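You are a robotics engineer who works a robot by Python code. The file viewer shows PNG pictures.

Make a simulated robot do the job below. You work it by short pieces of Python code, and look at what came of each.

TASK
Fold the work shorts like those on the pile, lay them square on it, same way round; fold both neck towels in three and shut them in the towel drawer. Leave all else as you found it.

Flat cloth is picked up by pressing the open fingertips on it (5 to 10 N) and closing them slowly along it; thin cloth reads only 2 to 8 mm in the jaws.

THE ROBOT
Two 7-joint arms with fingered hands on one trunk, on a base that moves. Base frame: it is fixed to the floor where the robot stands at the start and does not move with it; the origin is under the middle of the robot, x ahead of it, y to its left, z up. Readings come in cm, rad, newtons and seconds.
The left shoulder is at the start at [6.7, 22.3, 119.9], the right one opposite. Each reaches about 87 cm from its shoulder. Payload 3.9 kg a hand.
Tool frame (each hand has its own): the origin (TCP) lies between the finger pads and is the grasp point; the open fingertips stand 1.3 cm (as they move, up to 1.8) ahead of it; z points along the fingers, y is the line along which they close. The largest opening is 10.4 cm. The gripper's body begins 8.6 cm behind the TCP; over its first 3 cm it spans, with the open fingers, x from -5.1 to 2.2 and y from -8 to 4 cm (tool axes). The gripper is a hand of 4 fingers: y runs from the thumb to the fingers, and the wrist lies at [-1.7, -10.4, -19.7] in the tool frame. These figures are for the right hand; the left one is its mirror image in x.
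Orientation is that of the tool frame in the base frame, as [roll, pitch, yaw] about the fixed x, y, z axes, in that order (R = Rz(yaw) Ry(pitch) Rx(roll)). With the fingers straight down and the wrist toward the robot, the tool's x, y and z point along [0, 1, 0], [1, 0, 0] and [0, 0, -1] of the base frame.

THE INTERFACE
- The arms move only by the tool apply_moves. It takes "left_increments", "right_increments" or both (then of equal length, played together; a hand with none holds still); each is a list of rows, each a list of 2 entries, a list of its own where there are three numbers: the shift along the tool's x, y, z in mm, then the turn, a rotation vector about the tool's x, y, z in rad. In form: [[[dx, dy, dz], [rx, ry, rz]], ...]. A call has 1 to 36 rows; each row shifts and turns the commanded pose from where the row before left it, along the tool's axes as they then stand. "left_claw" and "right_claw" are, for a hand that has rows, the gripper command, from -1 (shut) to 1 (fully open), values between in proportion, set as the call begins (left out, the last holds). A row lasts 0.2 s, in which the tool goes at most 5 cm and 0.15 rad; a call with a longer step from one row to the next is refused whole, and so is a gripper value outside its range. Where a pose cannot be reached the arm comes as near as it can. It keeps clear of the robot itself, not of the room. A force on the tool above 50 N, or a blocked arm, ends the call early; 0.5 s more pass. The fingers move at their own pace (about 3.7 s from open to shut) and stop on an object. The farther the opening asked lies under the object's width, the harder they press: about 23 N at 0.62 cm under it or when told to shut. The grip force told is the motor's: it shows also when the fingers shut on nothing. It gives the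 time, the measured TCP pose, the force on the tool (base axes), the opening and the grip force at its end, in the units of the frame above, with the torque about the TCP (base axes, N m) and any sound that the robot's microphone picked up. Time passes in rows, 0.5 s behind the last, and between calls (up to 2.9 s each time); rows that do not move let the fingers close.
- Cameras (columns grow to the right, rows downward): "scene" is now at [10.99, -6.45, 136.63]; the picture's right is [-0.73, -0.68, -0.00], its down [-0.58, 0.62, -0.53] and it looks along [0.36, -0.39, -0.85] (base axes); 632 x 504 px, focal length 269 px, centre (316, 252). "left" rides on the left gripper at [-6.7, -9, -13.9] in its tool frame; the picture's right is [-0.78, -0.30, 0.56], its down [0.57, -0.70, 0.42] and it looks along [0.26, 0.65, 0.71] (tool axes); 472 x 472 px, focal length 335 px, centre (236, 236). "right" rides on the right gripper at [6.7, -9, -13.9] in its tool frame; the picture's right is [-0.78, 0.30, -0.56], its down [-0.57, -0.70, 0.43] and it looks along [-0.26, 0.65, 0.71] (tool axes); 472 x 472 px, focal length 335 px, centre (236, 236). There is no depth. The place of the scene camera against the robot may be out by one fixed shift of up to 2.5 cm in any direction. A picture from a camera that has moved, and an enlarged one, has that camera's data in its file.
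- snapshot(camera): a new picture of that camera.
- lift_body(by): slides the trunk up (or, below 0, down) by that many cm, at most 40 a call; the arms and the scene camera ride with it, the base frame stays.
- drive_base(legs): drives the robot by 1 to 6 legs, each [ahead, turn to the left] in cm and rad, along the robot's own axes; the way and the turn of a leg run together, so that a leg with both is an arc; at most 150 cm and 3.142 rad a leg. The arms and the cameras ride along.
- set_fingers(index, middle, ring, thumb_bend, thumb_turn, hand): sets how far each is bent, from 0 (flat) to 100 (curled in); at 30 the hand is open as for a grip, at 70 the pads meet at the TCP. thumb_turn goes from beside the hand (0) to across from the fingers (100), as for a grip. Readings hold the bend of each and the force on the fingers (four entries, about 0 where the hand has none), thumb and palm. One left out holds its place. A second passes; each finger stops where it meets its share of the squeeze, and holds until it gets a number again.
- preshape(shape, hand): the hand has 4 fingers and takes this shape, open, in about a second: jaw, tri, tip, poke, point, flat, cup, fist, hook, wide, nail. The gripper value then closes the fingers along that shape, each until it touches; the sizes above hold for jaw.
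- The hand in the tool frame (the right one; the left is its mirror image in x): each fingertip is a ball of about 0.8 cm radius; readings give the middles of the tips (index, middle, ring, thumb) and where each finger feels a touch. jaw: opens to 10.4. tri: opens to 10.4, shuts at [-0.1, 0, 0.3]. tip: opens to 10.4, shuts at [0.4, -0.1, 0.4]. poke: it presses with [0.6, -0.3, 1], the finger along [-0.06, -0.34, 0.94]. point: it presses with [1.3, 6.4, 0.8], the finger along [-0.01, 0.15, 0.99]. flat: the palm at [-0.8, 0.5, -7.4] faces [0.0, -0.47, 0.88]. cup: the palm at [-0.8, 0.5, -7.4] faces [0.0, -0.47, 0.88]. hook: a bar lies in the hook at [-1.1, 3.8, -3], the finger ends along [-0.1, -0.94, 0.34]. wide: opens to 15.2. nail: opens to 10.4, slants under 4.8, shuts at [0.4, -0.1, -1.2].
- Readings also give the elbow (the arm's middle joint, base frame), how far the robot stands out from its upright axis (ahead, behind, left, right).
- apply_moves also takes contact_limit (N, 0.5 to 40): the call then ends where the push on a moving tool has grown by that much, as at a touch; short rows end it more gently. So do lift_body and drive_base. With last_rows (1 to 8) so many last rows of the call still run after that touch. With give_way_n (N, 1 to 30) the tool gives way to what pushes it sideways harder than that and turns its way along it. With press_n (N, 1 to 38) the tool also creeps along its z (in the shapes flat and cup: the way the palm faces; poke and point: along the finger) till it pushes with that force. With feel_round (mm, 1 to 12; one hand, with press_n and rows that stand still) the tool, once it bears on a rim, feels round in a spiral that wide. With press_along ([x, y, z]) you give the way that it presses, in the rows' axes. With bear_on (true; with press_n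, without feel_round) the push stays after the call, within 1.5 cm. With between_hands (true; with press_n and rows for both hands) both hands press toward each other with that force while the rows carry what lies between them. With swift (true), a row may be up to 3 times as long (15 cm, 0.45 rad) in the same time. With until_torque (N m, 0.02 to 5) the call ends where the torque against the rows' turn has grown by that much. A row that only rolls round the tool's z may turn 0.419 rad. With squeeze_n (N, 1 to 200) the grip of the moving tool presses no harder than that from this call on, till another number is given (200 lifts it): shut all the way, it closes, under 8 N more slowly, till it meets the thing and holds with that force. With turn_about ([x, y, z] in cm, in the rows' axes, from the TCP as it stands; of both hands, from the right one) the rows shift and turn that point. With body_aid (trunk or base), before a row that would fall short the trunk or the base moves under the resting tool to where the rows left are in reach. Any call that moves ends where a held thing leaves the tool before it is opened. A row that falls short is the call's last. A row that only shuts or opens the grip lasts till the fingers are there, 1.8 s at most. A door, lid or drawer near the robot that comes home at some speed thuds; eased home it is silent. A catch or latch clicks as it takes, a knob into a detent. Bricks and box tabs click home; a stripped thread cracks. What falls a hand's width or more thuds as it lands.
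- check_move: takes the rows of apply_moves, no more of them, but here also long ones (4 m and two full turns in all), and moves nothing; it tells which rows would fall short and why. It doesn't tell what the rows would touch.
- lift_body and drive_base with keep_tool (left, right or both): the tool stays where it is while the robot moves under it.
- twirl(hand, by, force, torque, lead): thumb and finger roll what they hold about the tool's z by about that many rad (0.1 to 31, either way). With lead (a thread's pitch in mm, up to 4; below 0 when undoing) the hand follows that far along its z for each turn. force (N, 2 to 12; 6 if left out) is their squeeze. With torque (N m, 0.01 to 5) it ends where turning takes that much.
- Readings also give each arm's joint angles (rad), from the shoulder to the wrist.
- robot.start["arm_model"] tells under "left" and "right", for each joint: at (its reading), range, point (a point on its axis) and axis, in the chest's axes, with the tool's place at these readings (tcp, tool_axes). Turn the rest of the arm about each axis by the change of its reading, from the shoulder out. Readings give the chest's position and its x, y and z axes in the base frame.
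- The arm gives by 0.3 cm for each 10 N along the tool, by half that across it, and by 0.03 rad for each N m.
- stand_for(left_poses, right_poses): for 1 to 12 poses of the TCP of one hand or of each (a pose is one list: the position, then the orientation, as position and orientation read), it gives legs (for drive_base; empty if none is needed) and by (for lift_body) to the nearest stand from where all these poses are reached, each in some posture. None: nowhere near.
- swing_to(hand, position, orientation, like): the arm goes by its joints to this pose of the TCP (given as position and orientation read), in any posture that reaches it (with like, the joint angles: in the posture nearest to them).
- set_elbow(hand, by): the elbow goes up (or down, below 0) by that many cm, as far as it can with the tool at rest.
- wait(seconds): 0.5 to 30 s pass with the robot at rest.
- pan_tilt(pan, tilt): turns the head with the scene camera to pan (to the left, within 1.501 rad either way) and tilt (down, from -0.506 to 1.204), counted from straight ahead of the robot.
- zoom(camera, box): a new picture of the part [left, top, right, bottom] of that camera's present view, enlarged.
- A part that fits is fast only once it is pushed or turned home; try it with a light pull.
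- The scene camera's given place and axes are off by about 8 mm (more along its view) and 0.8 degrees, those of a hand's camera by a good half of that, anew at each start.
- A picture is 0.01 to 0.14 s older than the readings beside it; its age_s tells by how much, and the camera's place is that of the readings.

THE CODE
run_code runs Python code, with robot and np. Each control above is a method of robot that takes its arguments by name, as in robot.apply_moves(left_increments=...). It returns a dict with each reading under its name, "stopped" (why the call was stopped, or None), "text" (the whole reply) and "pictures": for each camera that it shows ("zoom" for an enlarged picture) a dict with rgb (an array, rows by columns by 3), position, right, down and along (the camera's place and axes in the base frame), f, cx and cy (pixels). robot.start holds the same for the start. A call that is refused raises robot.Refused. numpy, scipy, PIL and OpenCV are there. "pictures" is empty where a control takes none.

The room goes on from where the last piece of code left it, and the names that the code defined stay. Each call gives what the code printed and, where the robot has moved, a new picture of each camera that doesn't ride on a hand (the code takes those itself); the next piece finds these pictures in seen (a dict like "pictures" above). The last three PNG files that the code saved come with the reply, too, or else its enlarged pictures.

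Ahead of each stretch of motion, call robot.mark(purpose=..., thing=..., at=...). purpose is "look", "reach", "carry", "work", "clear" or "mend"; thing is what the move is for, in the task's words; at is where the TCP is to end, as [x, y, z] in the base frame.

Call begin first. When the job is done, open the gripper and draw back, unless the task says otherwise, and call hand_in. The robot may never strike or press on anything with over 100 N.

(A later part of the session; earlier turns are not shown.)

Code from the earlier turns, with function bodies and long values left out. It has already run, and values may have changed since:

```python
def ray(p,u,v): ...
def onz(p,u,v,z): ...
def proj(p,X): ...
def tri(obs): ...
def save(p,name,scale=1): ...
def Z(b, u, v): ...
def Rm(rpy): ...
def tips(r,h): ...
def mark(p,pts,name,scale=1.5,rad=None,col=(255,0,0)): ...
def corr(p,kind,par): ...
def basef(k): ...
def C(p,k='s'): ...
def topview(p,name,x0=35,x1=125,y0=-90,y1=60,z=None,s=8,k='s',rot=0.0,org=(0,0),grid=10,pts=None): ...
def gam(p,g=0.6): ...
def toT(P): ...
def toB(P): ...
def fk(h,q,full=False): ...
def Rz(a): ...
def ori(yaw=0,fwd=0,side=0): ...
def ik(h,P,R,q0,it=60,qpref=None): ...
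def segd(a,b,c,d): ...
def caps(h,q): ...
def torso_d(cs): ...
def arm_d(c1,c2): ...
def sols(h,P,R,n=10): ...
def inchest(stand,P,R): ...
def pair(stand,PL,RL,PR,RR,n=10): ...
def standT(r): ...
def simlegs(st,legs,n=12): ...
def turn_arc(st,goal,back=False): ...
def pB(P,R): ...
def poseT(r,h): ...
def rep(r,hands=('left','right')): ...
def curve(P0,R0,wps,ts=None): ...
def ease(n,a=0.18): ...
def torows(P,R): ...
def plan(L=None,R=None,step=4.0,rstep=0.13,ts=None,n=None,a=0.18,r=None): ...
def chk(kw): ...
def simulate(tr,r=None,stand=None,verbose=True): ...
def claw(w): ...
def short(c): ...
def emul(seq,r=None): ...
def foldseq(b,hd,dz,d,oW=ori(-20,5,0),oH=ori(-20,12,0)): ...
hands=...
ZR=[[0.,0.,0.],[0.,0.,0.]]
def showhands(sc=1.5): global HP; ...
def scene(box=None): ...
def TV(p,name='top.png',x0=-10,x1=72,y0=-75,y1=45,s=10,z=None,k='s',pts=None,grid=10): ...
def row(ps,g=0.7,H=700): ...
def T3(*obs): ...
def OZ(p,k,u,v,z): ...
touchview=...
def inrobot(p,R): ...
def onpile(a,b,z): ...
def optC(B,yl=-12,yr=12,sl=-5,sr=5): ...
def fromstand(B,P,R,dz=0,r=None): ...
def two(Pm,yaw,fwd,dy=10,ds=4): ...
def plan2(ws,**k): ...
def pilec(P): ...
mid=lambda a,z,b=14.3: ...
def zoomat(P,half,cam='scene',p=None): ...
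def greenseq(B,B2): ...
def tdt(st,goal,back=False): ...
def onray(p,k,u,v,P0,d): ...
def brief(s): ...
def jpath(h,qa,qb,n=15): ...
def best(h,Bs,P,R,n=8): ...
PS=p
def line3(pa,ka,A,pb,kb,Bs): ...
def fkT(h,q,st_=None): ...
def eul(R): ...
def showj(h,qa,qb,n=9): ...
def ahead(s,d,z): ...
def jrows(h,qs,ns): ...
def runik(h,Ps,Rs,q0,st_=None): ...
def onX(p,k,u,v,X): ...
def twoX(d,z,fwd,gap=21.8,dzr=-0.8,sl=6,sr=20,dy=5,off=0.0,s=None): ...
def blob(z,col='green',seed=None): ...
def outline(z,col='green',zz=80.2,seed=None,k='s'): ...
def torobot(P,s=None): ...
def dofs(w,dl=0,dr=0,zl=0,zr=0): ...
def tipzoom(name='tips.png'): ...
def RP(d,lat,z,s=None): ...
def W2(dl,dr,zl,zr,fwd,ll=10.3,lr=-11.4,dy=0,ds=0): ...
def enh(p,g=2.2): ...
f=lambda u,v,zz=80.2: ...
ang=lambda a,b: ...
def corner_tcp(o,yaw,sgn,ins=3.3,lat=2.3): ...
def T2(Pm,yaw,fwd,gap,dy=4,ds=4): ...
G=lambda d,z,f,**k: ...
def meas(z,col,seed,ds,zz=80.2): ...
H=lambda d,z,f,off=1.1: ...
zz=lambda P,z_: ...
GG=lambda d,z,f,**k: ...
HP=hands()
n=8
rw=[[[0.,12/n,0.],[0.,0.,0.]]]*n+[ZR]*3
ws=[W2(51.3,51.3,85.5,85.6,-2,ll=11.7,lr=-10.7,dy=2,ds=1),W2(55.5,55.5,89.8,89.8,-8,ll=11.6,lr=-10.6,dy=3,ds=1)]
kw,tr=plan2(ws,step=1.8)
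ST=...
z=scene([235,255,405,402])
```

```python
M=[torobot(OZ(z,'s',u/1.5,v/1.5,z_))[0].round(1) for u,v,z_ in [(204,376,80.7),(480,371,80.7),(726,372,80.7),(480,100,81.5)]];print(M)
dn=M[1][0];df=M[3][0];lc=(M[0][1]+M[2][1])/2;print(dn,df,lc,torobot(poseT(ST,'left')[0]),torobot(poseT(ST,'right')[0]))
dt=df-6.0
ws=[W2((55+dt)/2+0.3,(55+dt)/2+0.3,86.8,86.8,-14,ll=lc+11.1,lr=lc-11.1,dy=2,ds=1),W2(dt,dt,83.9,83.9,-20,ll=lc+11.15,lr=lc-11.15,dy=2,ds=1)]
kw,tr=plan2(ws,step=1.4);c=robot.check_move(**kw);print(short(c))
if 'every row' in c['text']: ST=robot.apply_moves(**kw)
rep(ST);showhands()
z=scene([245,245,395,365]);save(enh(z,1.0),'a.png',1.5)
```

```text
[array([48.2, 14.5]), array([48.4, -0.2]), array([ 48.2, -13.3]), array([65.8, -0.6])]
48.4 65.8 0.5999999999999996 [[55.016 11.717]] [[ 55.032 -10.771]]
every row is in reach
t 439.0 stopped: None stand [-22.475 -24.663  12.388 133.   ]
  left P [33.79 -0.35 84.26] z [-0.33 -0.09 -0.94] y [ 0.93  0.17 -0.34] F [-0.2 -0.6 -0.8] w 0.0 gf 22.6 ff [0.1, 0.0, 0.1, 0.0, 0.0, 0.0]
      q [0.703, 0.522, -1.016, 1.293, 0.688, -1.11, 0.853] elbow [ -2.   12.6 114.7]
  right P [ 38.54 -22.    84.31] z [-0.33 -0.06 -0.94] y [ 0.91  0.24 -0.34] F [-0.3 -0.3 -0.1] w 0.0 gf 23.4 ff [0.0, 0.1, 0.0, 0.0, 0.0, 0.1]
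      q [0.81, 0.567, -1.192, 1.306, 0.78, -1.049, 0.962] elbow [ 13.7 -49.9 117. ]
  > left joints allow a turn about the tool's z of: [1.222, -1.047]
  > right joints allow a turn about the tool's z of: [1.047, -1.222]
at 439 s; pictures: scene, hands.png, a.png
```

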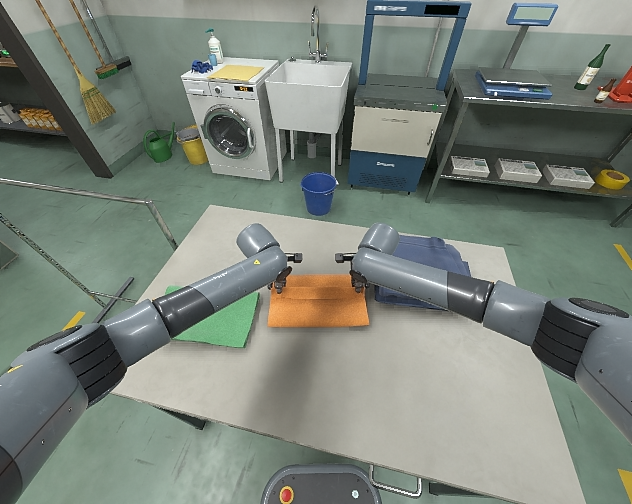

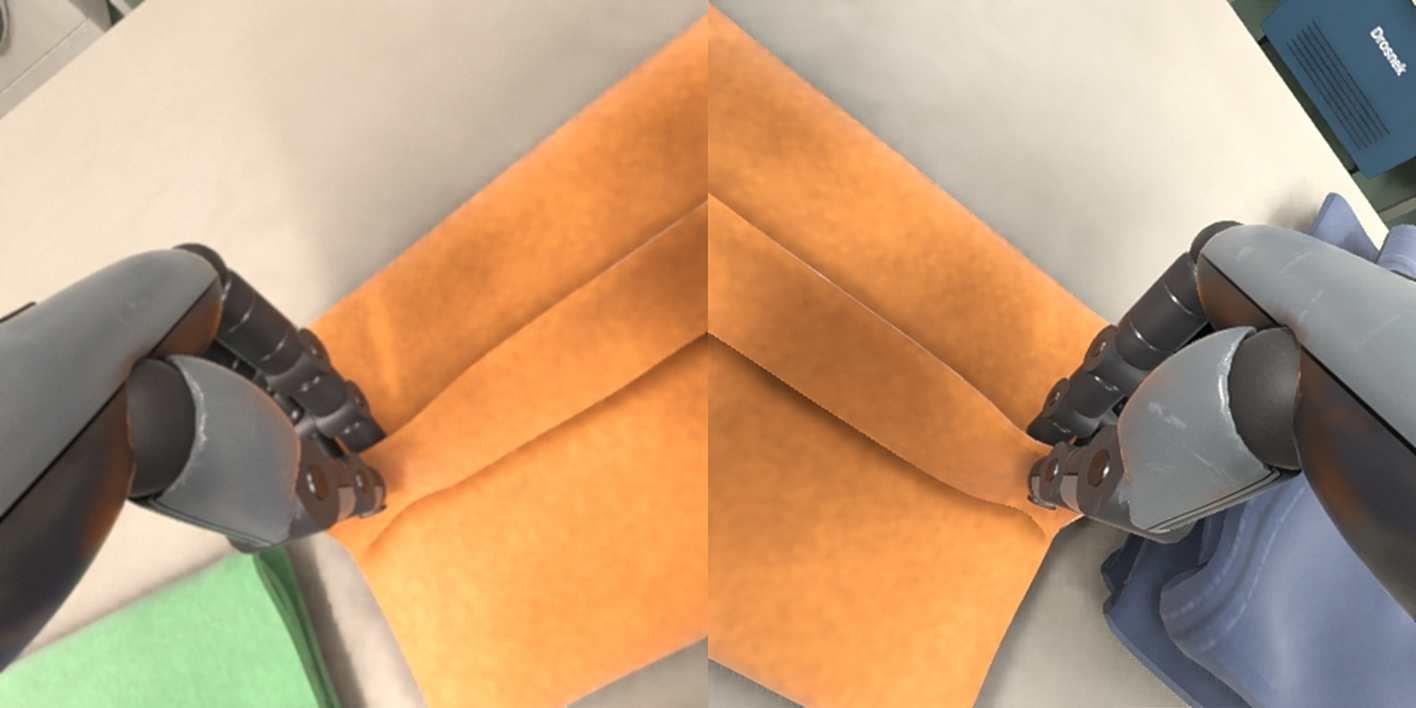

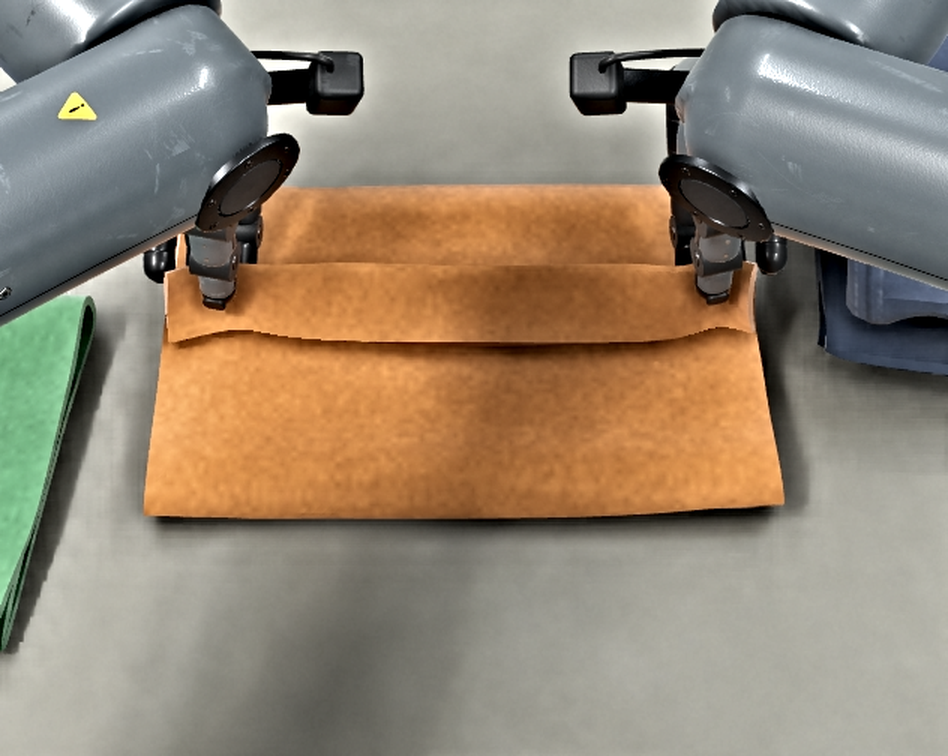

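```python
pl=torobot(poseT(ST,'left')[0])[0];pr=torobot(poseT(ST,'right')[0])[0];print(pl,pr)
robot.mark(purpose='work',thing='orange neck towel: brush the turned-back edge flat',at=[float(x) for x in toB(RP(70,11,84.3))])
kw,tr=plan2([W2(pl[0]-0.3,pr[0]-0.3,84.1,84.1,0,ll=pl[1]-0.1,lr=pr[1]+0.1,dy=2,ds=1)],n=7,a=0.3)
for h in ('left','right'): kw[h+'_increments']=[ZR]*1+kw[h+'_increments']+[ZR]
print(short(robot.check_move(**kw)))
ST=robot.apply_moves(**kw,left_claw=claw(4.1),right_claw=claw(4.1))
rep(ST);showhands()
z=scene([245,245,395,365]);save(enh(z,1.0),'a.png',1.5)
```

```text
[60.176 11.679] [ 60.165 -10.486]
every row is in reach
t 442.0 stopped: None stand [-22.523 -24.68   12.388 132.96 ]
  left P [33.51 -0.43 84.14] z [ 0.   -0.01 -1.  ] y [0.98 0.18 0.  ] F [-0.3 -0.6 -0.6] w 4.16 gf 0.1 ff [0.0, 0.0, 0.0, 0.1, 0.0, 0.0]
      q [0.517, 0.607, -1.052, 1.487, 0.171, -0.913, 1.159] elbow [ -7.4  14.8 112.2]
  right P [ 38.2  -22.02  84.13] z [-0.    0.02 -1.  ] y [0.97 0.25 0.  ] F [-0.1 -0.1  0. ] w 4.12 gf 0.0 ff [0.0, 0.0, 0.1, 0.1, 0.0, 0.2]
      q [0.632, 0.658, -1.22, 1.491, 0.211, -0.888, 1.312] elbow [ 10.1 -54.2 114.5]
  > left joints allow a turn about the tool's z of: [0.873, -1.047]
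  > right joints allow a turn about the tool's z of: [1.222, -0.698]
at 442 s; pictures: scene, hands.png, a.png
```

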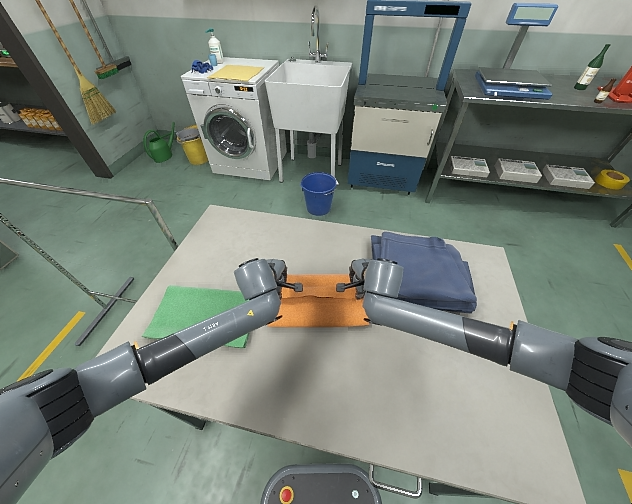

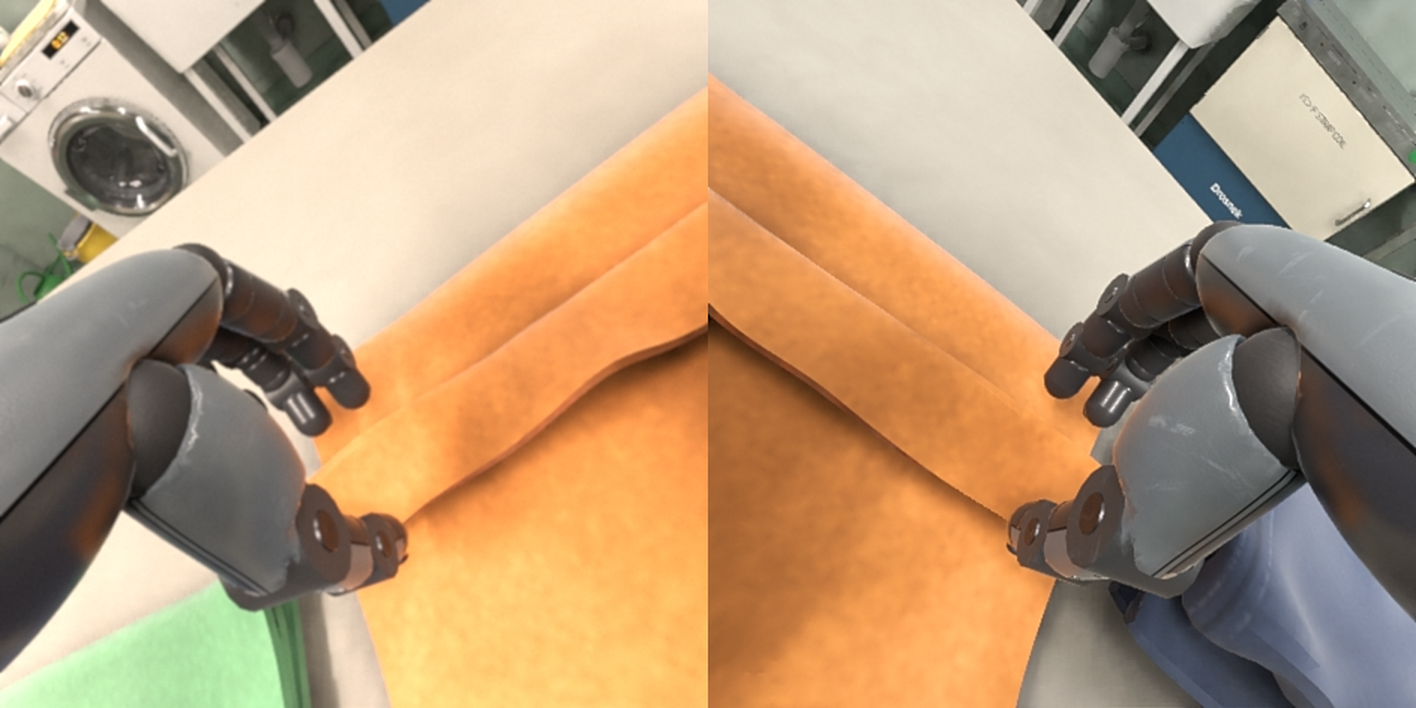

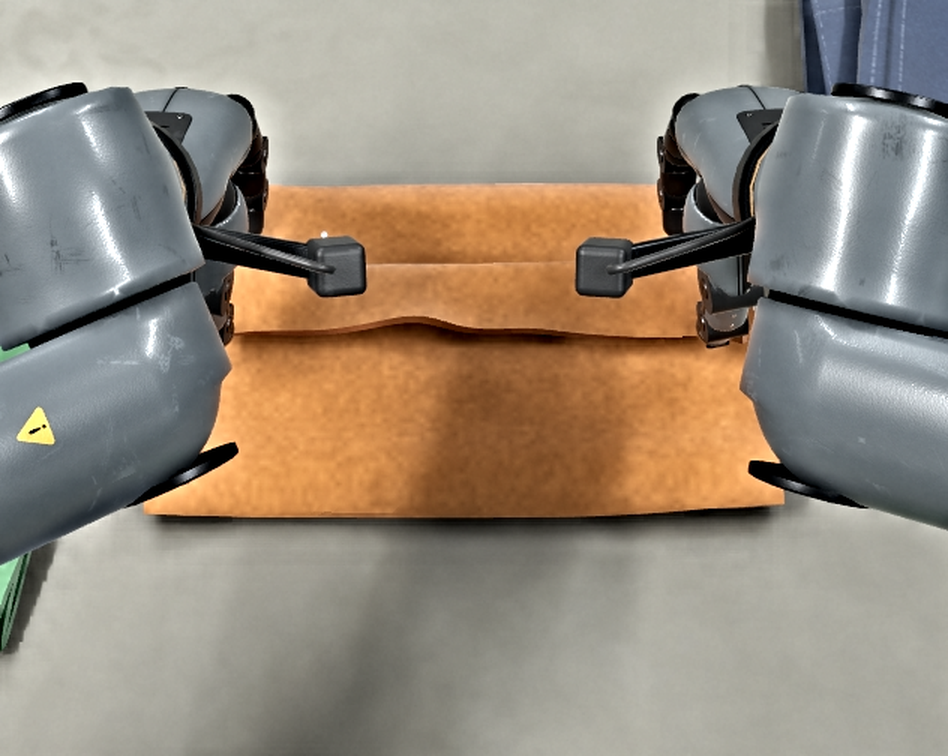

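```python
ws=[W2(59.0,59.0,83.55,83.55,6,ll=11.2,lr=-10.0,dy=2),W2(62.5,62.5,83.5,83.5,8,ll=11.1,lr=-9.9,dy=2),W2(66,66,83.8,83.8,8,ll=11.1,lr=-9.9,dy=2),W2(69.5,69.5,84.3,84.3,8,ll=11.1,lr=-9.9,dy=2)]
kw,tr=plan2(ws,n=13,ts=[0,0.22,0.48,0.74,1]);c=robot.check_move(**kw);print(short(c));print(torobot(tr['left'][0])[:,0].round(1),tr['left'][0][:,2].round(1))
if 'every row' in c['text']:
    ST=robot.apply_moves(**kw)
    rep(ST);showhands()
    z=scene([245,245,395,365]);save(enh(z,1.0),'a.png',1.5)
```

```text
every row is in reach
[59.9 59.5 59.1 59.  59.4 60.7 62.2 63.3 64.5 65.6 66.8 67.9 69.  69.5] [84.1 84.  83.7 83.6 83.5 83.5 83.5 83.5 83.6 83.8 83.9 84.1 84.2 84.3]
t 445.0 stopped: None stand [-22.532 -24.691  12.388 133.01 ]
  left P [42.98  1.05 84.35] z [ 0.13  0.03 -0.99] y [0.97 0.18 0.14] F [-0.3 -0.8 -0.5] w 4.18 gf 0.0 ff [0.0, 0.0, 0.0, 0.1, 0.0, 0.0]
      q [0.675, 0.417, -1.047, 1.056, 0.093, -0.686, 1.169] elbow [ -1.9   9.9 113. ]
  right P [ 47.53 -19.38  84.29] z [ 0.13  0.03 -0.99] y [0.96 0.25 0.14] F [-0.5  0.3 -0.1] w 4.14 gf 0.1 ff [0.0, 0.1, 0.0, 0.1, 0.0, 0.1]
      q [0.77, 0.454, -1.229, 1.047, 0.143, -0.674, 1.318] elbow [ 12.5 -47.4 114.8]
  > left joints allow a turn about the tool's z of: [0.524, -0.873]
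  > right joints allow a turn about the tool's z of: [0.873, -0.698]
at 445 s; pictures: scene, hands.png, a.png
```

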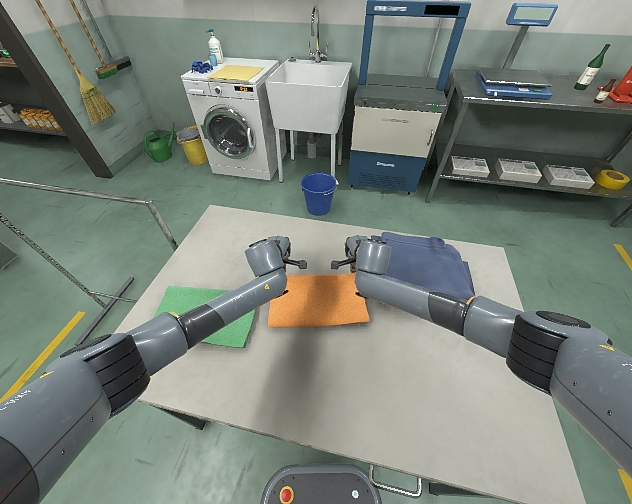

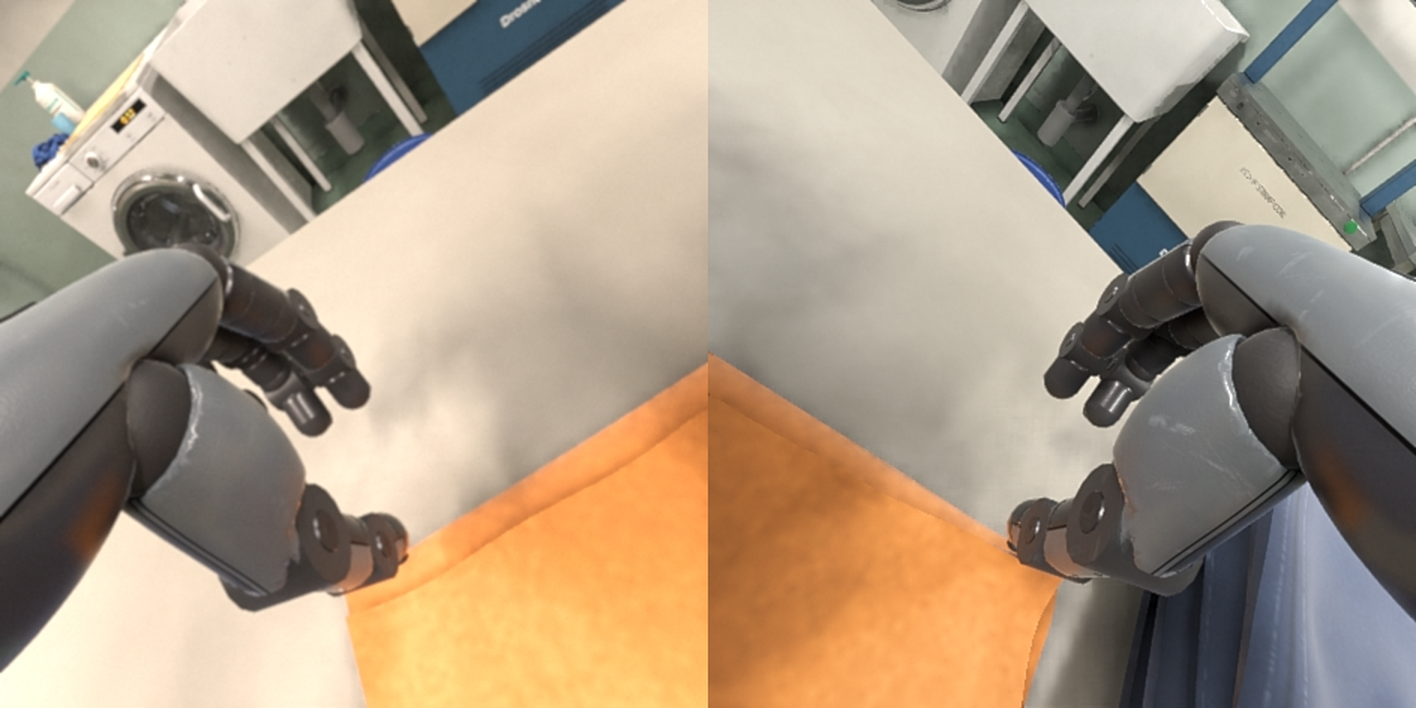

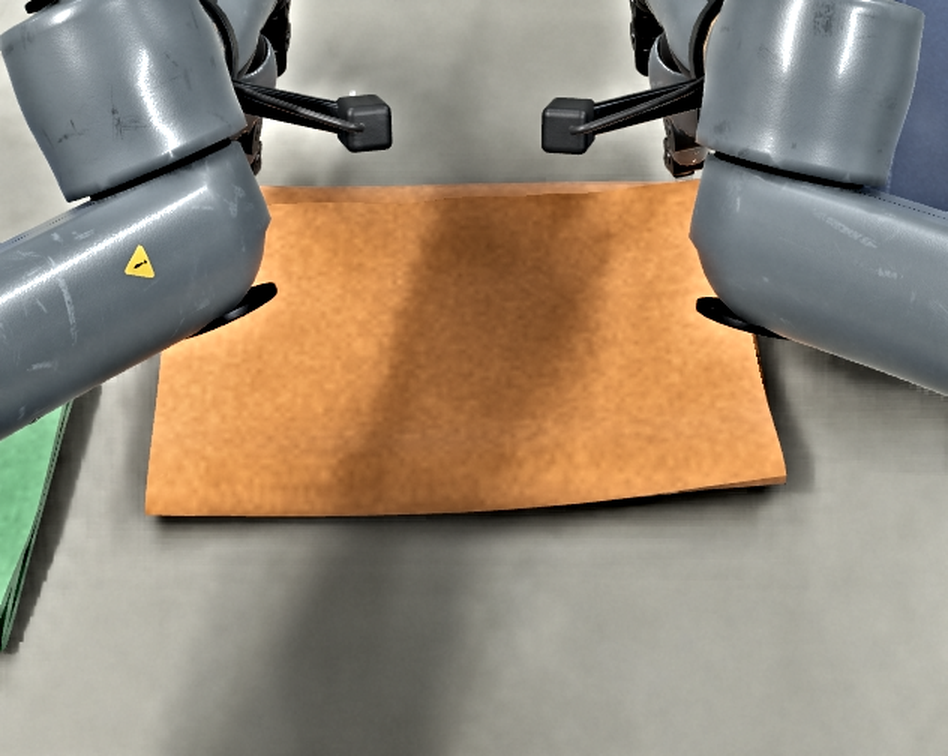

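```python
robot.mark(purpose='clear',thing='orange neck towel',at=[float(x) for x in toB(RP(52,22,106))])
kw,tr=plan2([W2(67,67,92,92,10,ll=12.5,lr=-11,dy=2),W2(53,53,106,102,18,ll=22,lr=-17,dy=0)],step=3.5);print(short(robot.check_move(**kw)));log,q=simulate(tr)
ST=robot.apply_moves(**kw)
z=scene([245,245,395,365]);save(enh(z,1.0),'b.png',1.5)
O=meas(z,'orange',RP(57,0,81),(52,56,60,64),zz=81.2);ORANGE=outline(z,'orange',zz=81.2,seed=RP(57,0,81))
robot.mark(purpose='reach',thing='towel drawer handle',at=[float(x) for x in toB([-5,-37,69])])
ST=robot.drive_base(legs=[[-49.0,0.0],[0.0,float(np.radians(-standT(ST)[2]))]]);rep(ST)
p=scene();z=zoomat([-3,-37,70],45,p=p);save(z,'a.png',1.5)
```

```text
every row is in reach
ik err 0.0 arm-arm 1.6 torso L,R 15.9 17.3 {'left': array([ 0.154,  1.203, -0.664,  2.319,  0.056, -1.033,  1.281]), 'right': array([ 0.406,  1.16 , -1.032,  2.236, -0.093, -1.092,  1.499])}
far L [67.1 14.3] far R [ 67.  -13.1] near L [49.3 14.3] near R [ 50.6 -13.6]
52 -13.7 14.5
56 -13.3 14.5
60 -13.2 14.5
64 -13.1 14.4
t 451.9 stopped: None stand [-70.439 -35.46    0.356 133.   ]
  left P [-17.6  -13.13 105.95] z [ 0.31  0.   -0.95] y [ 0.95 -0.    0.31] F [-0.3 -0.7 -0.2] w 4.18 gf 0.0 ff [0.1, 0.0, 0.0, 0.0, 0.0, 0.0]
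      q [0.164, 1.225, -0.677, 2.32, 0.059, -1.018, 1.293] elbow [-58.   13.4 122.1]
  right P [-17.42 -52.08 101.95] z [ 0.31  0.   -0.95] y [0.95 0.   0.31] F [ 0.2  0.2 -0.1] w 4.14 gf 0.0 ff [0.0, 0.1, 0.0, 0.0, 0.1, 0.1]
      q [0.403, 1.157, -1.033, 2.238, -0.103, -1.098, 1.504] elbow [-52.8 -82.3 121.4]
at 452 s; pictures: scene, b.png, a.png
```

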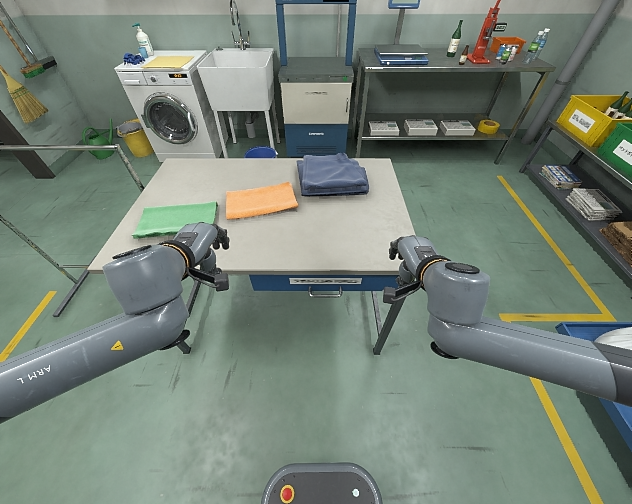

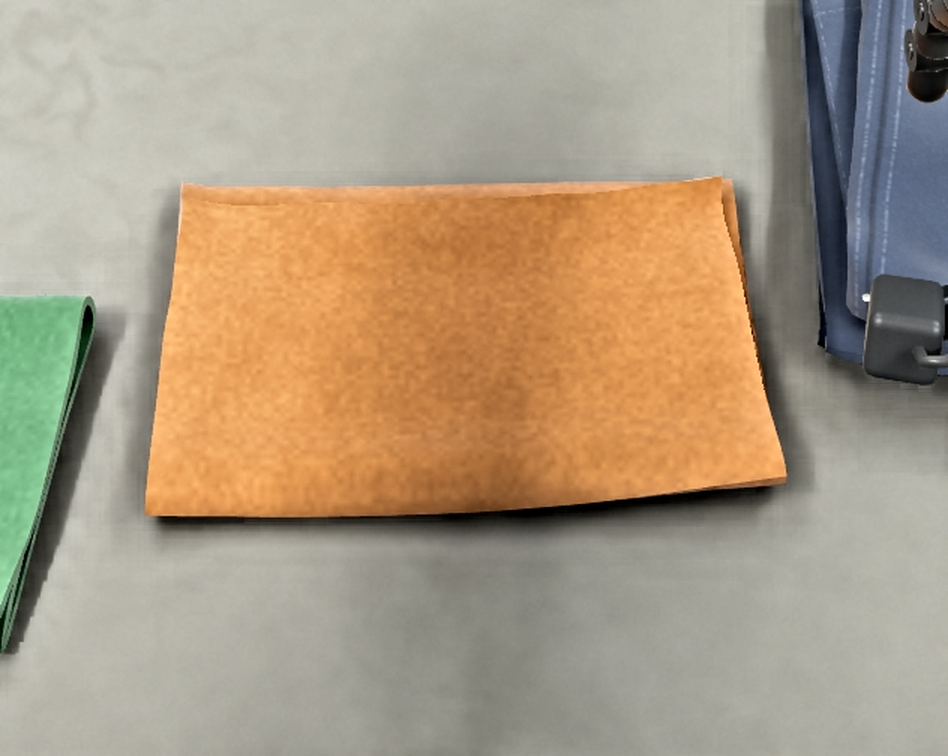

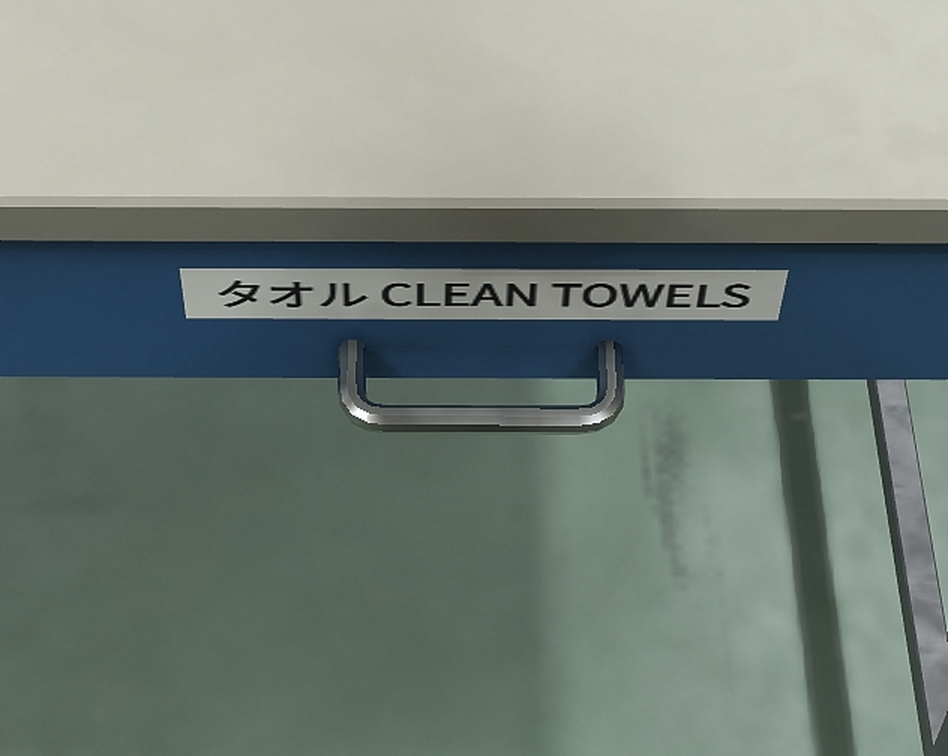

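```python
ZH=z
crop=PS['rgb'][392:428,450:510];save(crop,'b.png',14)
print(T3((ZH,'s',361/1.5,411/1.5),(PS,'s',925/2,830/2)),T3((ZH,'s',603/1.5,412/1.5),(PS,'s',996/2,829/2)))
for zz_ in (67,68,69,70): print(zz_,OZ(ZH,'s',482/1.5,418/1.5,zz_),OZ(ZH,'s',351/1.5,350/1.5,zz_),OZ(ZH,'s',610/1.5,351/1.5,zz_))
st=standT(ST)
bar=np.array([-5.0,-37.0,68.7])
for fwd in (45,60):
  R_=ori(0,fwd,0);P_=bar-R_@[-1.1,3.8,-3]
  for zt in (125,115,105):
    s=[st[0],st[1],st[2],zt]
    print(fwd,zt,P_.round(1),best('right',s,P_,R_),best('right',s,P_-[22,0,0],R_))
```

```text
(array([ -2.8, -31.9,  67.5]), array([0.1, 0.1])) (array([ -3.2, -42.2,  68.2]), array([0.05, 0.05]))
67 [ -2.7 -37.1  67. ] [  0.8 -31.4  67. ] [  0.7 -42.8  67. ]
68 [ -3.4 -37.   68. ] [  0.1 -31.5  68. ] [ -0.  -42.7  68. ]
69 [ -4. -37.  69.] [ -0.6 -31.5  69. ] [ -0.7 -42.6  69. ]
70 [ -4.6 -37.   70. ] [ -1.3 -31.5  70. ] [ -1.4 -42.4  70. ]
45 125 [ -5.6 -35.9  63.9] None (np.float64(-1.9), array([ 0.11,  0.1 , -1.2 ,  0.67, -1.69, -1.15,  2.55]))
45 115 [ -5.6 -35.9  63.9] (np.float64(11.6), array([ 0.84,  0.17, -1.94,  0.69, -0.59, -1.09,  2.58])) (np.float64(-1.3), array([-0.01,  0.33, -1.14,  1.28, -1.58, -1.09,  2.16]))
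45 105 [ -5.6 -35.9  63.9] (np.float64(0.4), array([ 0.19, -0.02, -0.49,  1.12, -1.71, -0.54,  1.9 ])) (np.float64(-5.0), array([-0.45,  0.13, -0.73,  1.68, -1.93, -0.66,  1.91]))
60 125 [ -4.3 -35.9  63.9] None None
60 115 [ -4.3 -35.9  63.9] None (np.float64(-2.5), array([-0.02,  0.19, -1.  ,  0.99, -2.01, -1.21,  2.46]))
60 105 [ -4.3 -35.9  63.9] (np.float64(12.5), array([ 1.01,  0.28, -2.06,  0.96, -0.56, -1.4 ,  2.58])) (np.float64(2.5), array([ 0.31,  0.48, -1.5 ,  1.47, -1.38, -1.49,  2.13]))
at 452 s; pictures: b.png
```

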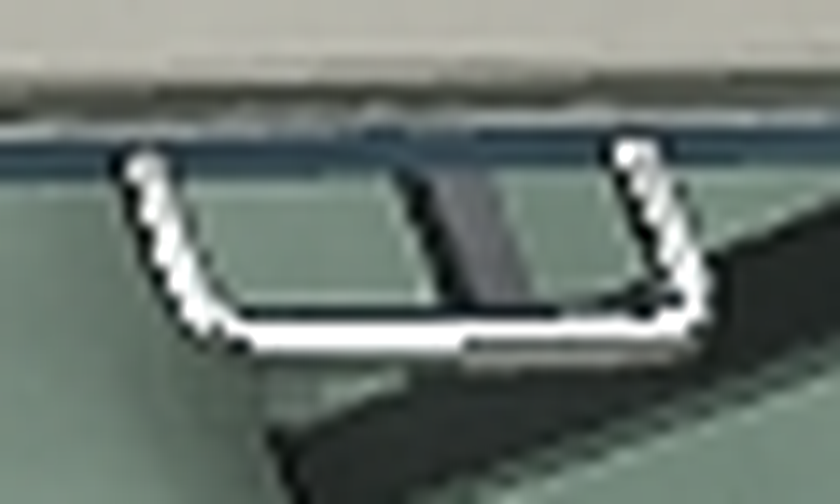

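```python
bar=np.array([-3.4,-37.0,68.0])
def hp(x,fwd=48,yaw=0):
    R_=ori(yaw,fwd,0);return bar+[x,0,0]+R_@[1.0,0,0.6],R_
for hd_ in (0,14,22):
  for zt in (120,114,108):
    s=[st[0],st[1],hd_,zt]
    r_=emul([(s,None,(hp(-14)[0]+[0,0,12],ori(0,35,0)))]+[(s,None,hp(x)) for x in (-7,0,-8,-16,-24,-30,-34)])
    print(hd_,zt,brief(r_),[float((best('right',s,*hp(x))or[-99])[0]) for x in (0,-16,-30)])
```

```text
0 120 every row is in reach [4.6, 5.7, -3.8]
0 114 every row is in reach [4.8, 7.3, -4.2]
0 108 every row is in reach [12.1, 9.8, -4.7]
14 120 every row is in reach [8.8, 5.2, -4.5]
14 114 every row is in reach [14.0, 5.1, -4.1]
14 108 every row is in reach [20.5, 9.7, -4.8]
22 120 every row is in reach [9.4, 3.1, -5.0]
22 114 every row is in reach [18.6, 7.1, -5.0]
22 108 every row is in reach [13.6, 3.3, -5.0]
at 452 s; pictures: scene
```

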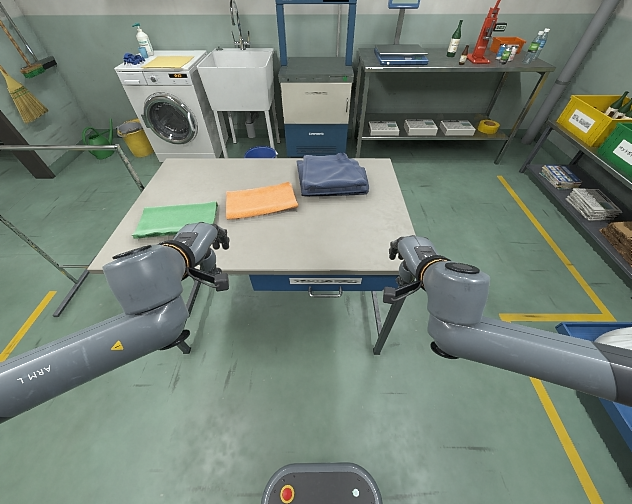

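```python
Ph,Rh=hp(0);Ppre=Ph-Rh[:,2]*6.5
robot.mark(purpose='reach',thing='towel drawer handle',at=[float(x) for x in toB(Ph)])
kw,tr=plan(R=[(Ppre+[0,0,17],Rh)],L=[(np.array([-24,-5,108.]),ori(0,18,0))],step=3.0);c=robot.check_move(**kw);print(short(c));log,q=simulate(tr)
if 'every row' in c['text']:
    ST=robot.apply_moves(**kw,right_claw=claw(2.8));ST=robot.lift_body(by=-17);rep(ST);showhands()
    z=zoomat([-3,-37,70],45);save(z,'a.png',1.5)
```

```text
every row is in reach
ik err 0.0 arm-arm 18.7 torso L,R 17.9 11.6 {'left': array([-0.598,  1.547, -0.019,  2.446,  0.042, -0.706,  1.46 ]), 'right': array([ 0.547,  0.346, -1.303,  1.088, -1.087, -1.045,  2.184])}
t 456.8 stopped: None stand [-70.453 -35.361   0.299 115.95 ]
  left P [-24.    -4.99  91.01] z [ 0.31 -0.   -0.95] y [ 0.95 -0.    0.31] F [-0.3 -0.7 -0.2] w 4.16 gf 0.1 ff [0.1, 0.0, 0.1, 0.0, 0.0, 0.1]
      q [-0.597, 1.534, -0.014, 2.449, 0.056, -0.709, 1.435] elbow [-67.8  15.8 115.2]
  right P [ -7.83 -35.96  72.03] z [ 0.74 -0.01 -0.67] y [0.67 0.   0.74] F [0.1 0.8 0.4] w 2.7 gf 0.0 ff [0.0, 0.1, 0.0, 0.0, 0.1, 0.0]
      q [0.557, 0.351, -1.318, 1.098, -1.065, -1.056, 2.173] elbow [-46.3 -63.2  92.7]
at 457 s; pictures: scene, hands.png, a.png
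```

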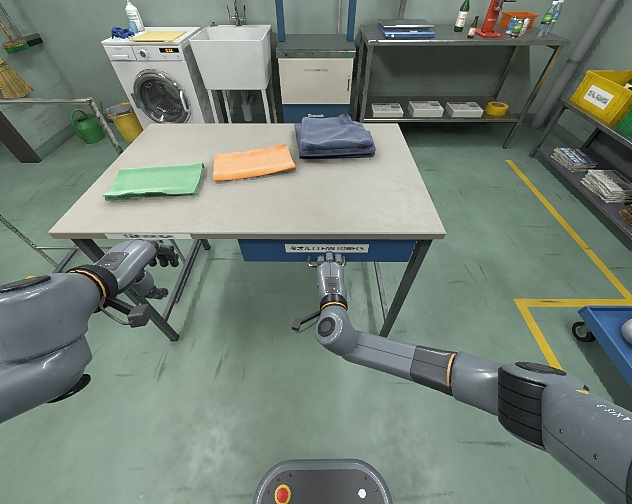

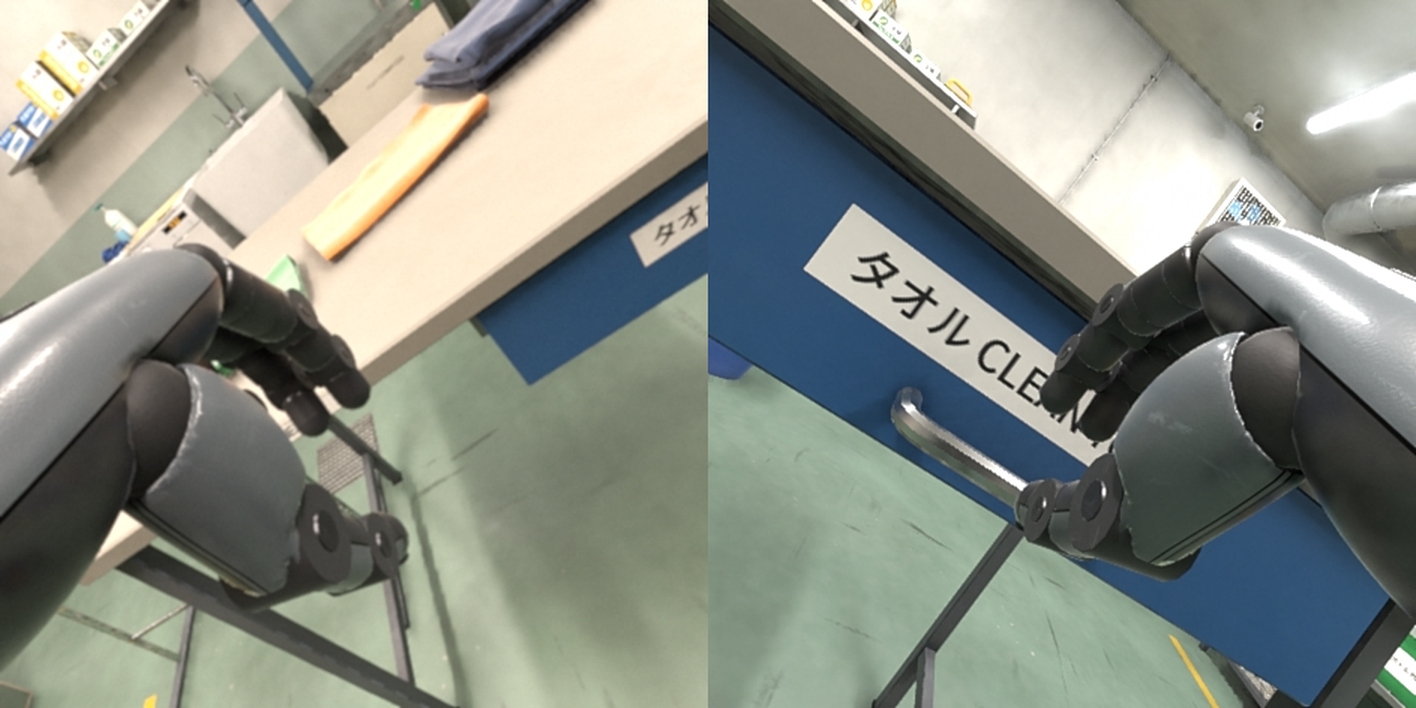

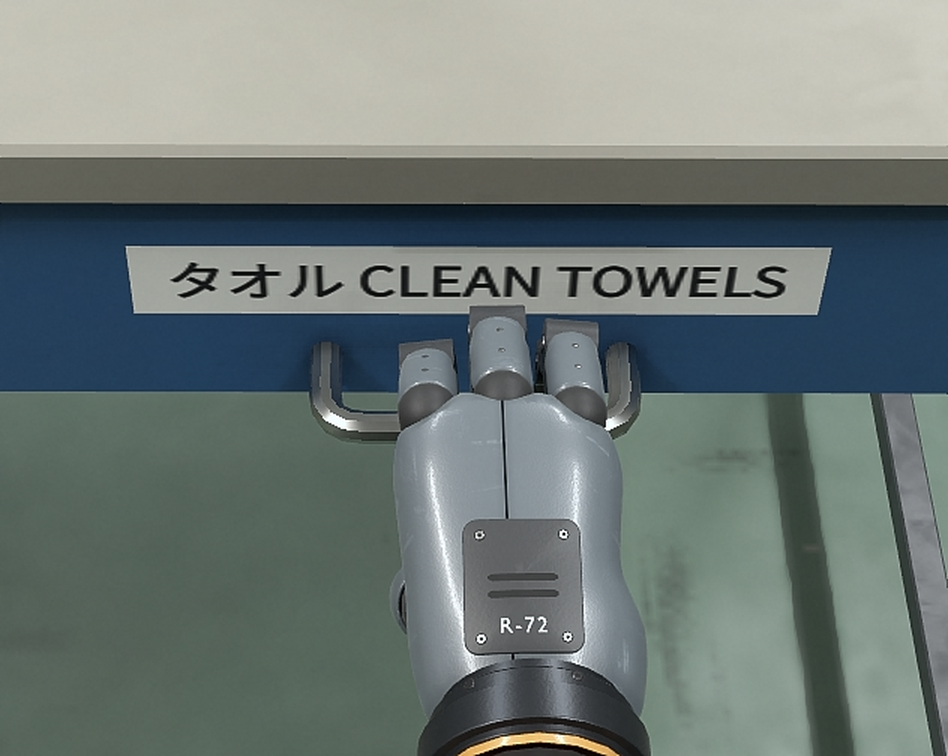

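```python
R0=HP['r'];h=lambda u,v:(R0,'r',(u-708)/1.5,v/1.5);s_=lambda u,v:(z,'s',u/1.5,v/1.5);s0=lambda u,v:(ZH,'s',u/1.5,v/1.5)
print('label TL',T3(h(855,204),s_(126,246)),T3(h(855,204),s0(180,268)))
print('label BL',T3(h(804,270),s_(135,313)),T3(h(804,270),s0(186,318)))
print('base',T3(h(909,402),s_(327,352)))
print(line3(R0,'r',(np.array([(940,443),(975,466),(1010,488)])-[708,0])/1.5,z,'s',np.array([(335,425),(400,427),(620,427)])/1.5))
print(toT(tips(ST,'right')).round(1))
```

```text
label TL (array([ -0.2, -24.6,  74.4]), array([0.03, 0.03])) (array([ -0.2, -24.6,  74.4]), array([0.02, 0.02]))
label BL (array([ -0.2, -24.6,  70.8]), array([0.05, 0.05])) (array([ -0.2, -24.5,  70.8]), array([0.03, 0.03]))
base (array([ -0.1, -31.5,  68.5]), array([0.09, 0.09]))
[(array([ -3.9, -33. ,  68.7]), np.float64(0.02)), (array([ -3.9, -34.8,  68.7]), np.float64(0.03)), (array([ -4. , -36.5,  68.7]), np.float64(0.04))]
[[ -6.1 -35.   73.3]
 [ -6.1 -37.   73.3]
 [ -6.4 -39.   73.7]
 [ -9.1 -35.9  70.2]]
at 457 s; pictures: none, as the robot has not moved
```

```python
bar=np.array([-3.9,-37.0,68.7])
Ph=bar+Rh@[0.9,0,0.75]
kw,tr=plan(R=[(Ph,Rh)],step=1.5)
ST=robot.apply_moves(**kw,contact_limit=8);rep(ST,('right',))
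if ST['stopped'] is None:
    ST=robot.apply_moves(right_increments=[ZR]*6,right_claw=-1);rep(ST,('right',));print(ST['right_fingertips'])
HP=hands();save(HP['r'],'a.png',1.5)
```

```text
t 459.6 stopped: None stand [-70.434 -35.358   0.299 115.95 ]
  right P [ -3.27 -36.06  68.15] z [ 0.75  0.01 -0.66] y [ 0.66 -0.    0.75] F [-0.   0.8  0.3] w 2.7 gf 0.0 ff [0.0, 0.1, 0.1, 0.1, 0.1, 0.0]
      q [0.661, 0.182, -1.37, 0.665, -1.136, -0.948, 2.45] elbow [-44.2 -57.9  93.5]
  > right joints allow a turn about the tool's z of: [0.698, -1.92]
t 462.4 stopped: None stand [-70.309 -35.38    0.299 115.96 ]
  right P [ -3.04 -36.1   67.97] z [ 0.75  0.01 -0.67] y [ 0.67 -0.    0.75] F [ 5.8  1.  -0.3] w 0.0 gf 23.0 ff [17.2, 3.3, 3.2, 0.0, 21.4, 0.0]
      q [0.665, 0.176, -1.372, 0.653, -1.138, -0.942, 2.461] elbow [-44.1 -57.8  93.5]
  > right joints allow a turn about the tool's z of: [0.698, -1.92]
[[0.72, 0.46, 0.42], [-1.15, 0.32, 0.21], [-2.99, 0.72, 0.01], [-0.09, -0.68, 0.22]]
at 462 s; pictures: scene, a.png
```

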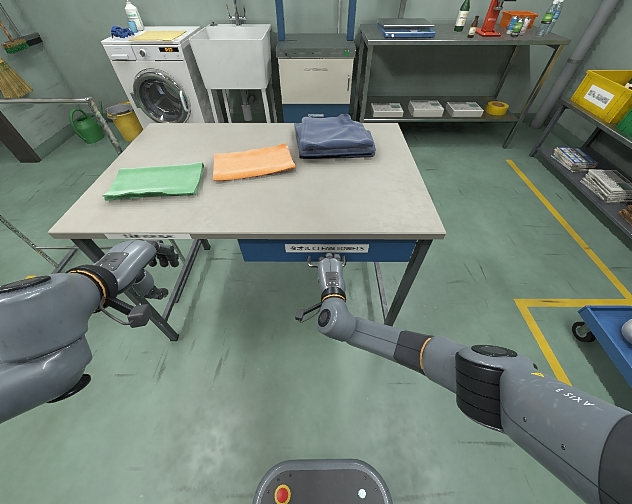

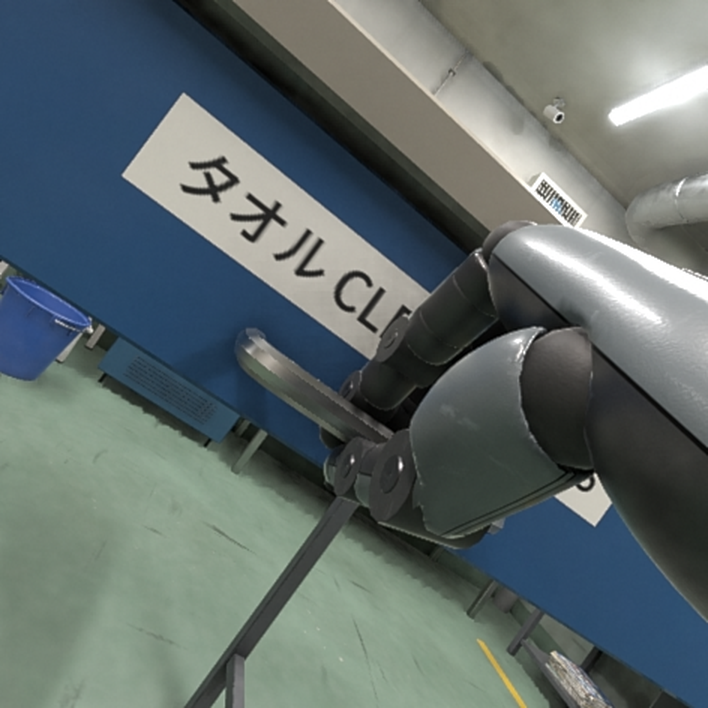

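```python
P0,R0_=poseT(ST,'right')
robot.mark(purpose='work',thing='towel drawer: pull it open',at=[float(x) for x in toB(P0-[30,0,0])])
kw,tr=plan(R=[(P0-[18,0,0],R0_)],n=15,a=0.3);print(short(robot.check_move(**kw)))
ST=robot.apply_moves(**kw,give_way_n=8);rep(ST,('right',));print(ST['right_fingertips'])
z=scene([200,200,460,380]);save(z,'a.png',1.5)
```

```text
every row is in reach
t 465.8 stopped: None stand [-70.227 -35.318   0.299 115.97 ]
  right P [-20.58 -36.    68.  ] z [ 0.75  0.01 -0.67] y [ 0.67 -0.    0.75] F [14.7  3.7  0.2] w 0.0 gf 23.3 ff [18.4, 4.6, 3.0, 0.0, 19.8, 0.0]
      q [0.323, 0.407, -1.396, 1.278, -1.243, -1.241, 2.192] elbow [-53.  -65.8  89.9]
  > right joints allow a turn about the tool's z of: [1.396, -2.618]
[[0.63, 0.62, 0.55], [-1.14, 0.37, 0.34], [-2.99, 0.72, 0.01], [-0.01, -0.7, 0.03]]
at 466 s; pictures: scene, a.png
```

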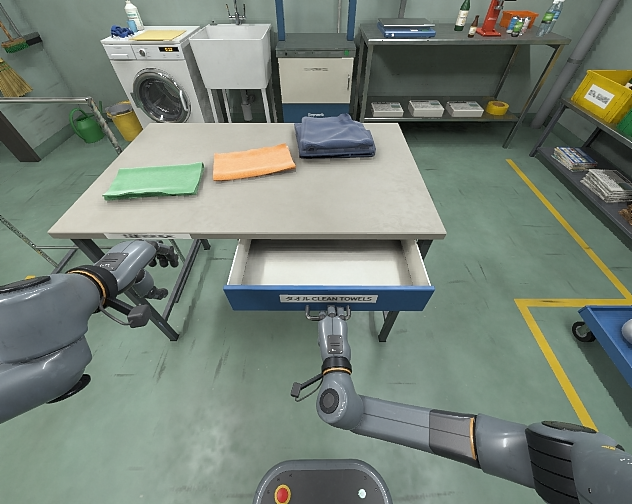

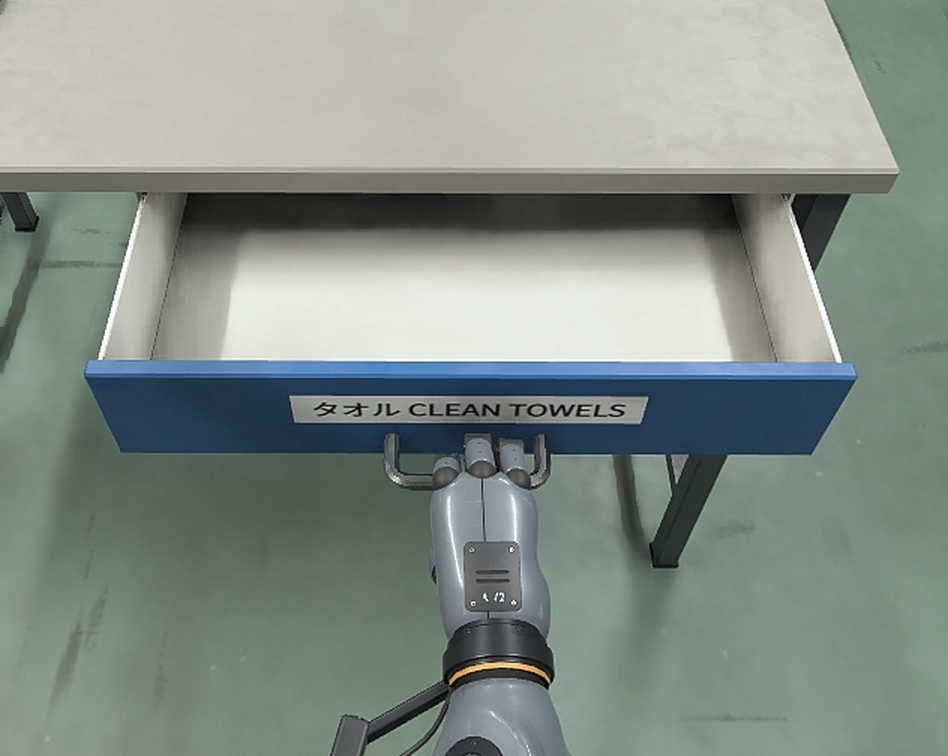

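```python
P1,R1_=poseT(ST,'right')
kw,tr=plan(R=[(P1-[17,0.15,0],R1_)],n=17,a=0.1);c=robot.check_move(**kw);print(short(c))
ST=robot.apply_moves(**kw,contact_limit=15);rep(ST,('right',));print(ST['right_fingertips'])
z=scene([170,200,490,440]);save(z,'a.png',1.5)
```

```text
every row is in reach
t 473.0 stopped: None stand [-70.219 -35.236   0.31  115.99 ]
  right P [-37.55 -35.95  68.02] z [ 0.75  0.01 -0.67] y [ 0.67 -0.01  0.75] F [15.  11.4  0.3] w 0.0 gf 23.1 ff [18.3, 4.6, 2.9, 0.0, 19.9, 0.0]
      q [0.072, 0.475, -1.553, 1.475, -1.435, -1.492, 2.145] elbow [-61.  -68.2  89. ]
  > right joints allow a turn about the tool's z of: [1.396, -4.014]
[[0.63, 0.62, 0.55], [-1.14, 0.37, 0.34], [-2.99, 0.72, 0.01], [0.07, -0.69, 0.13]]
at 473 s; pictures: scene, a.png
```

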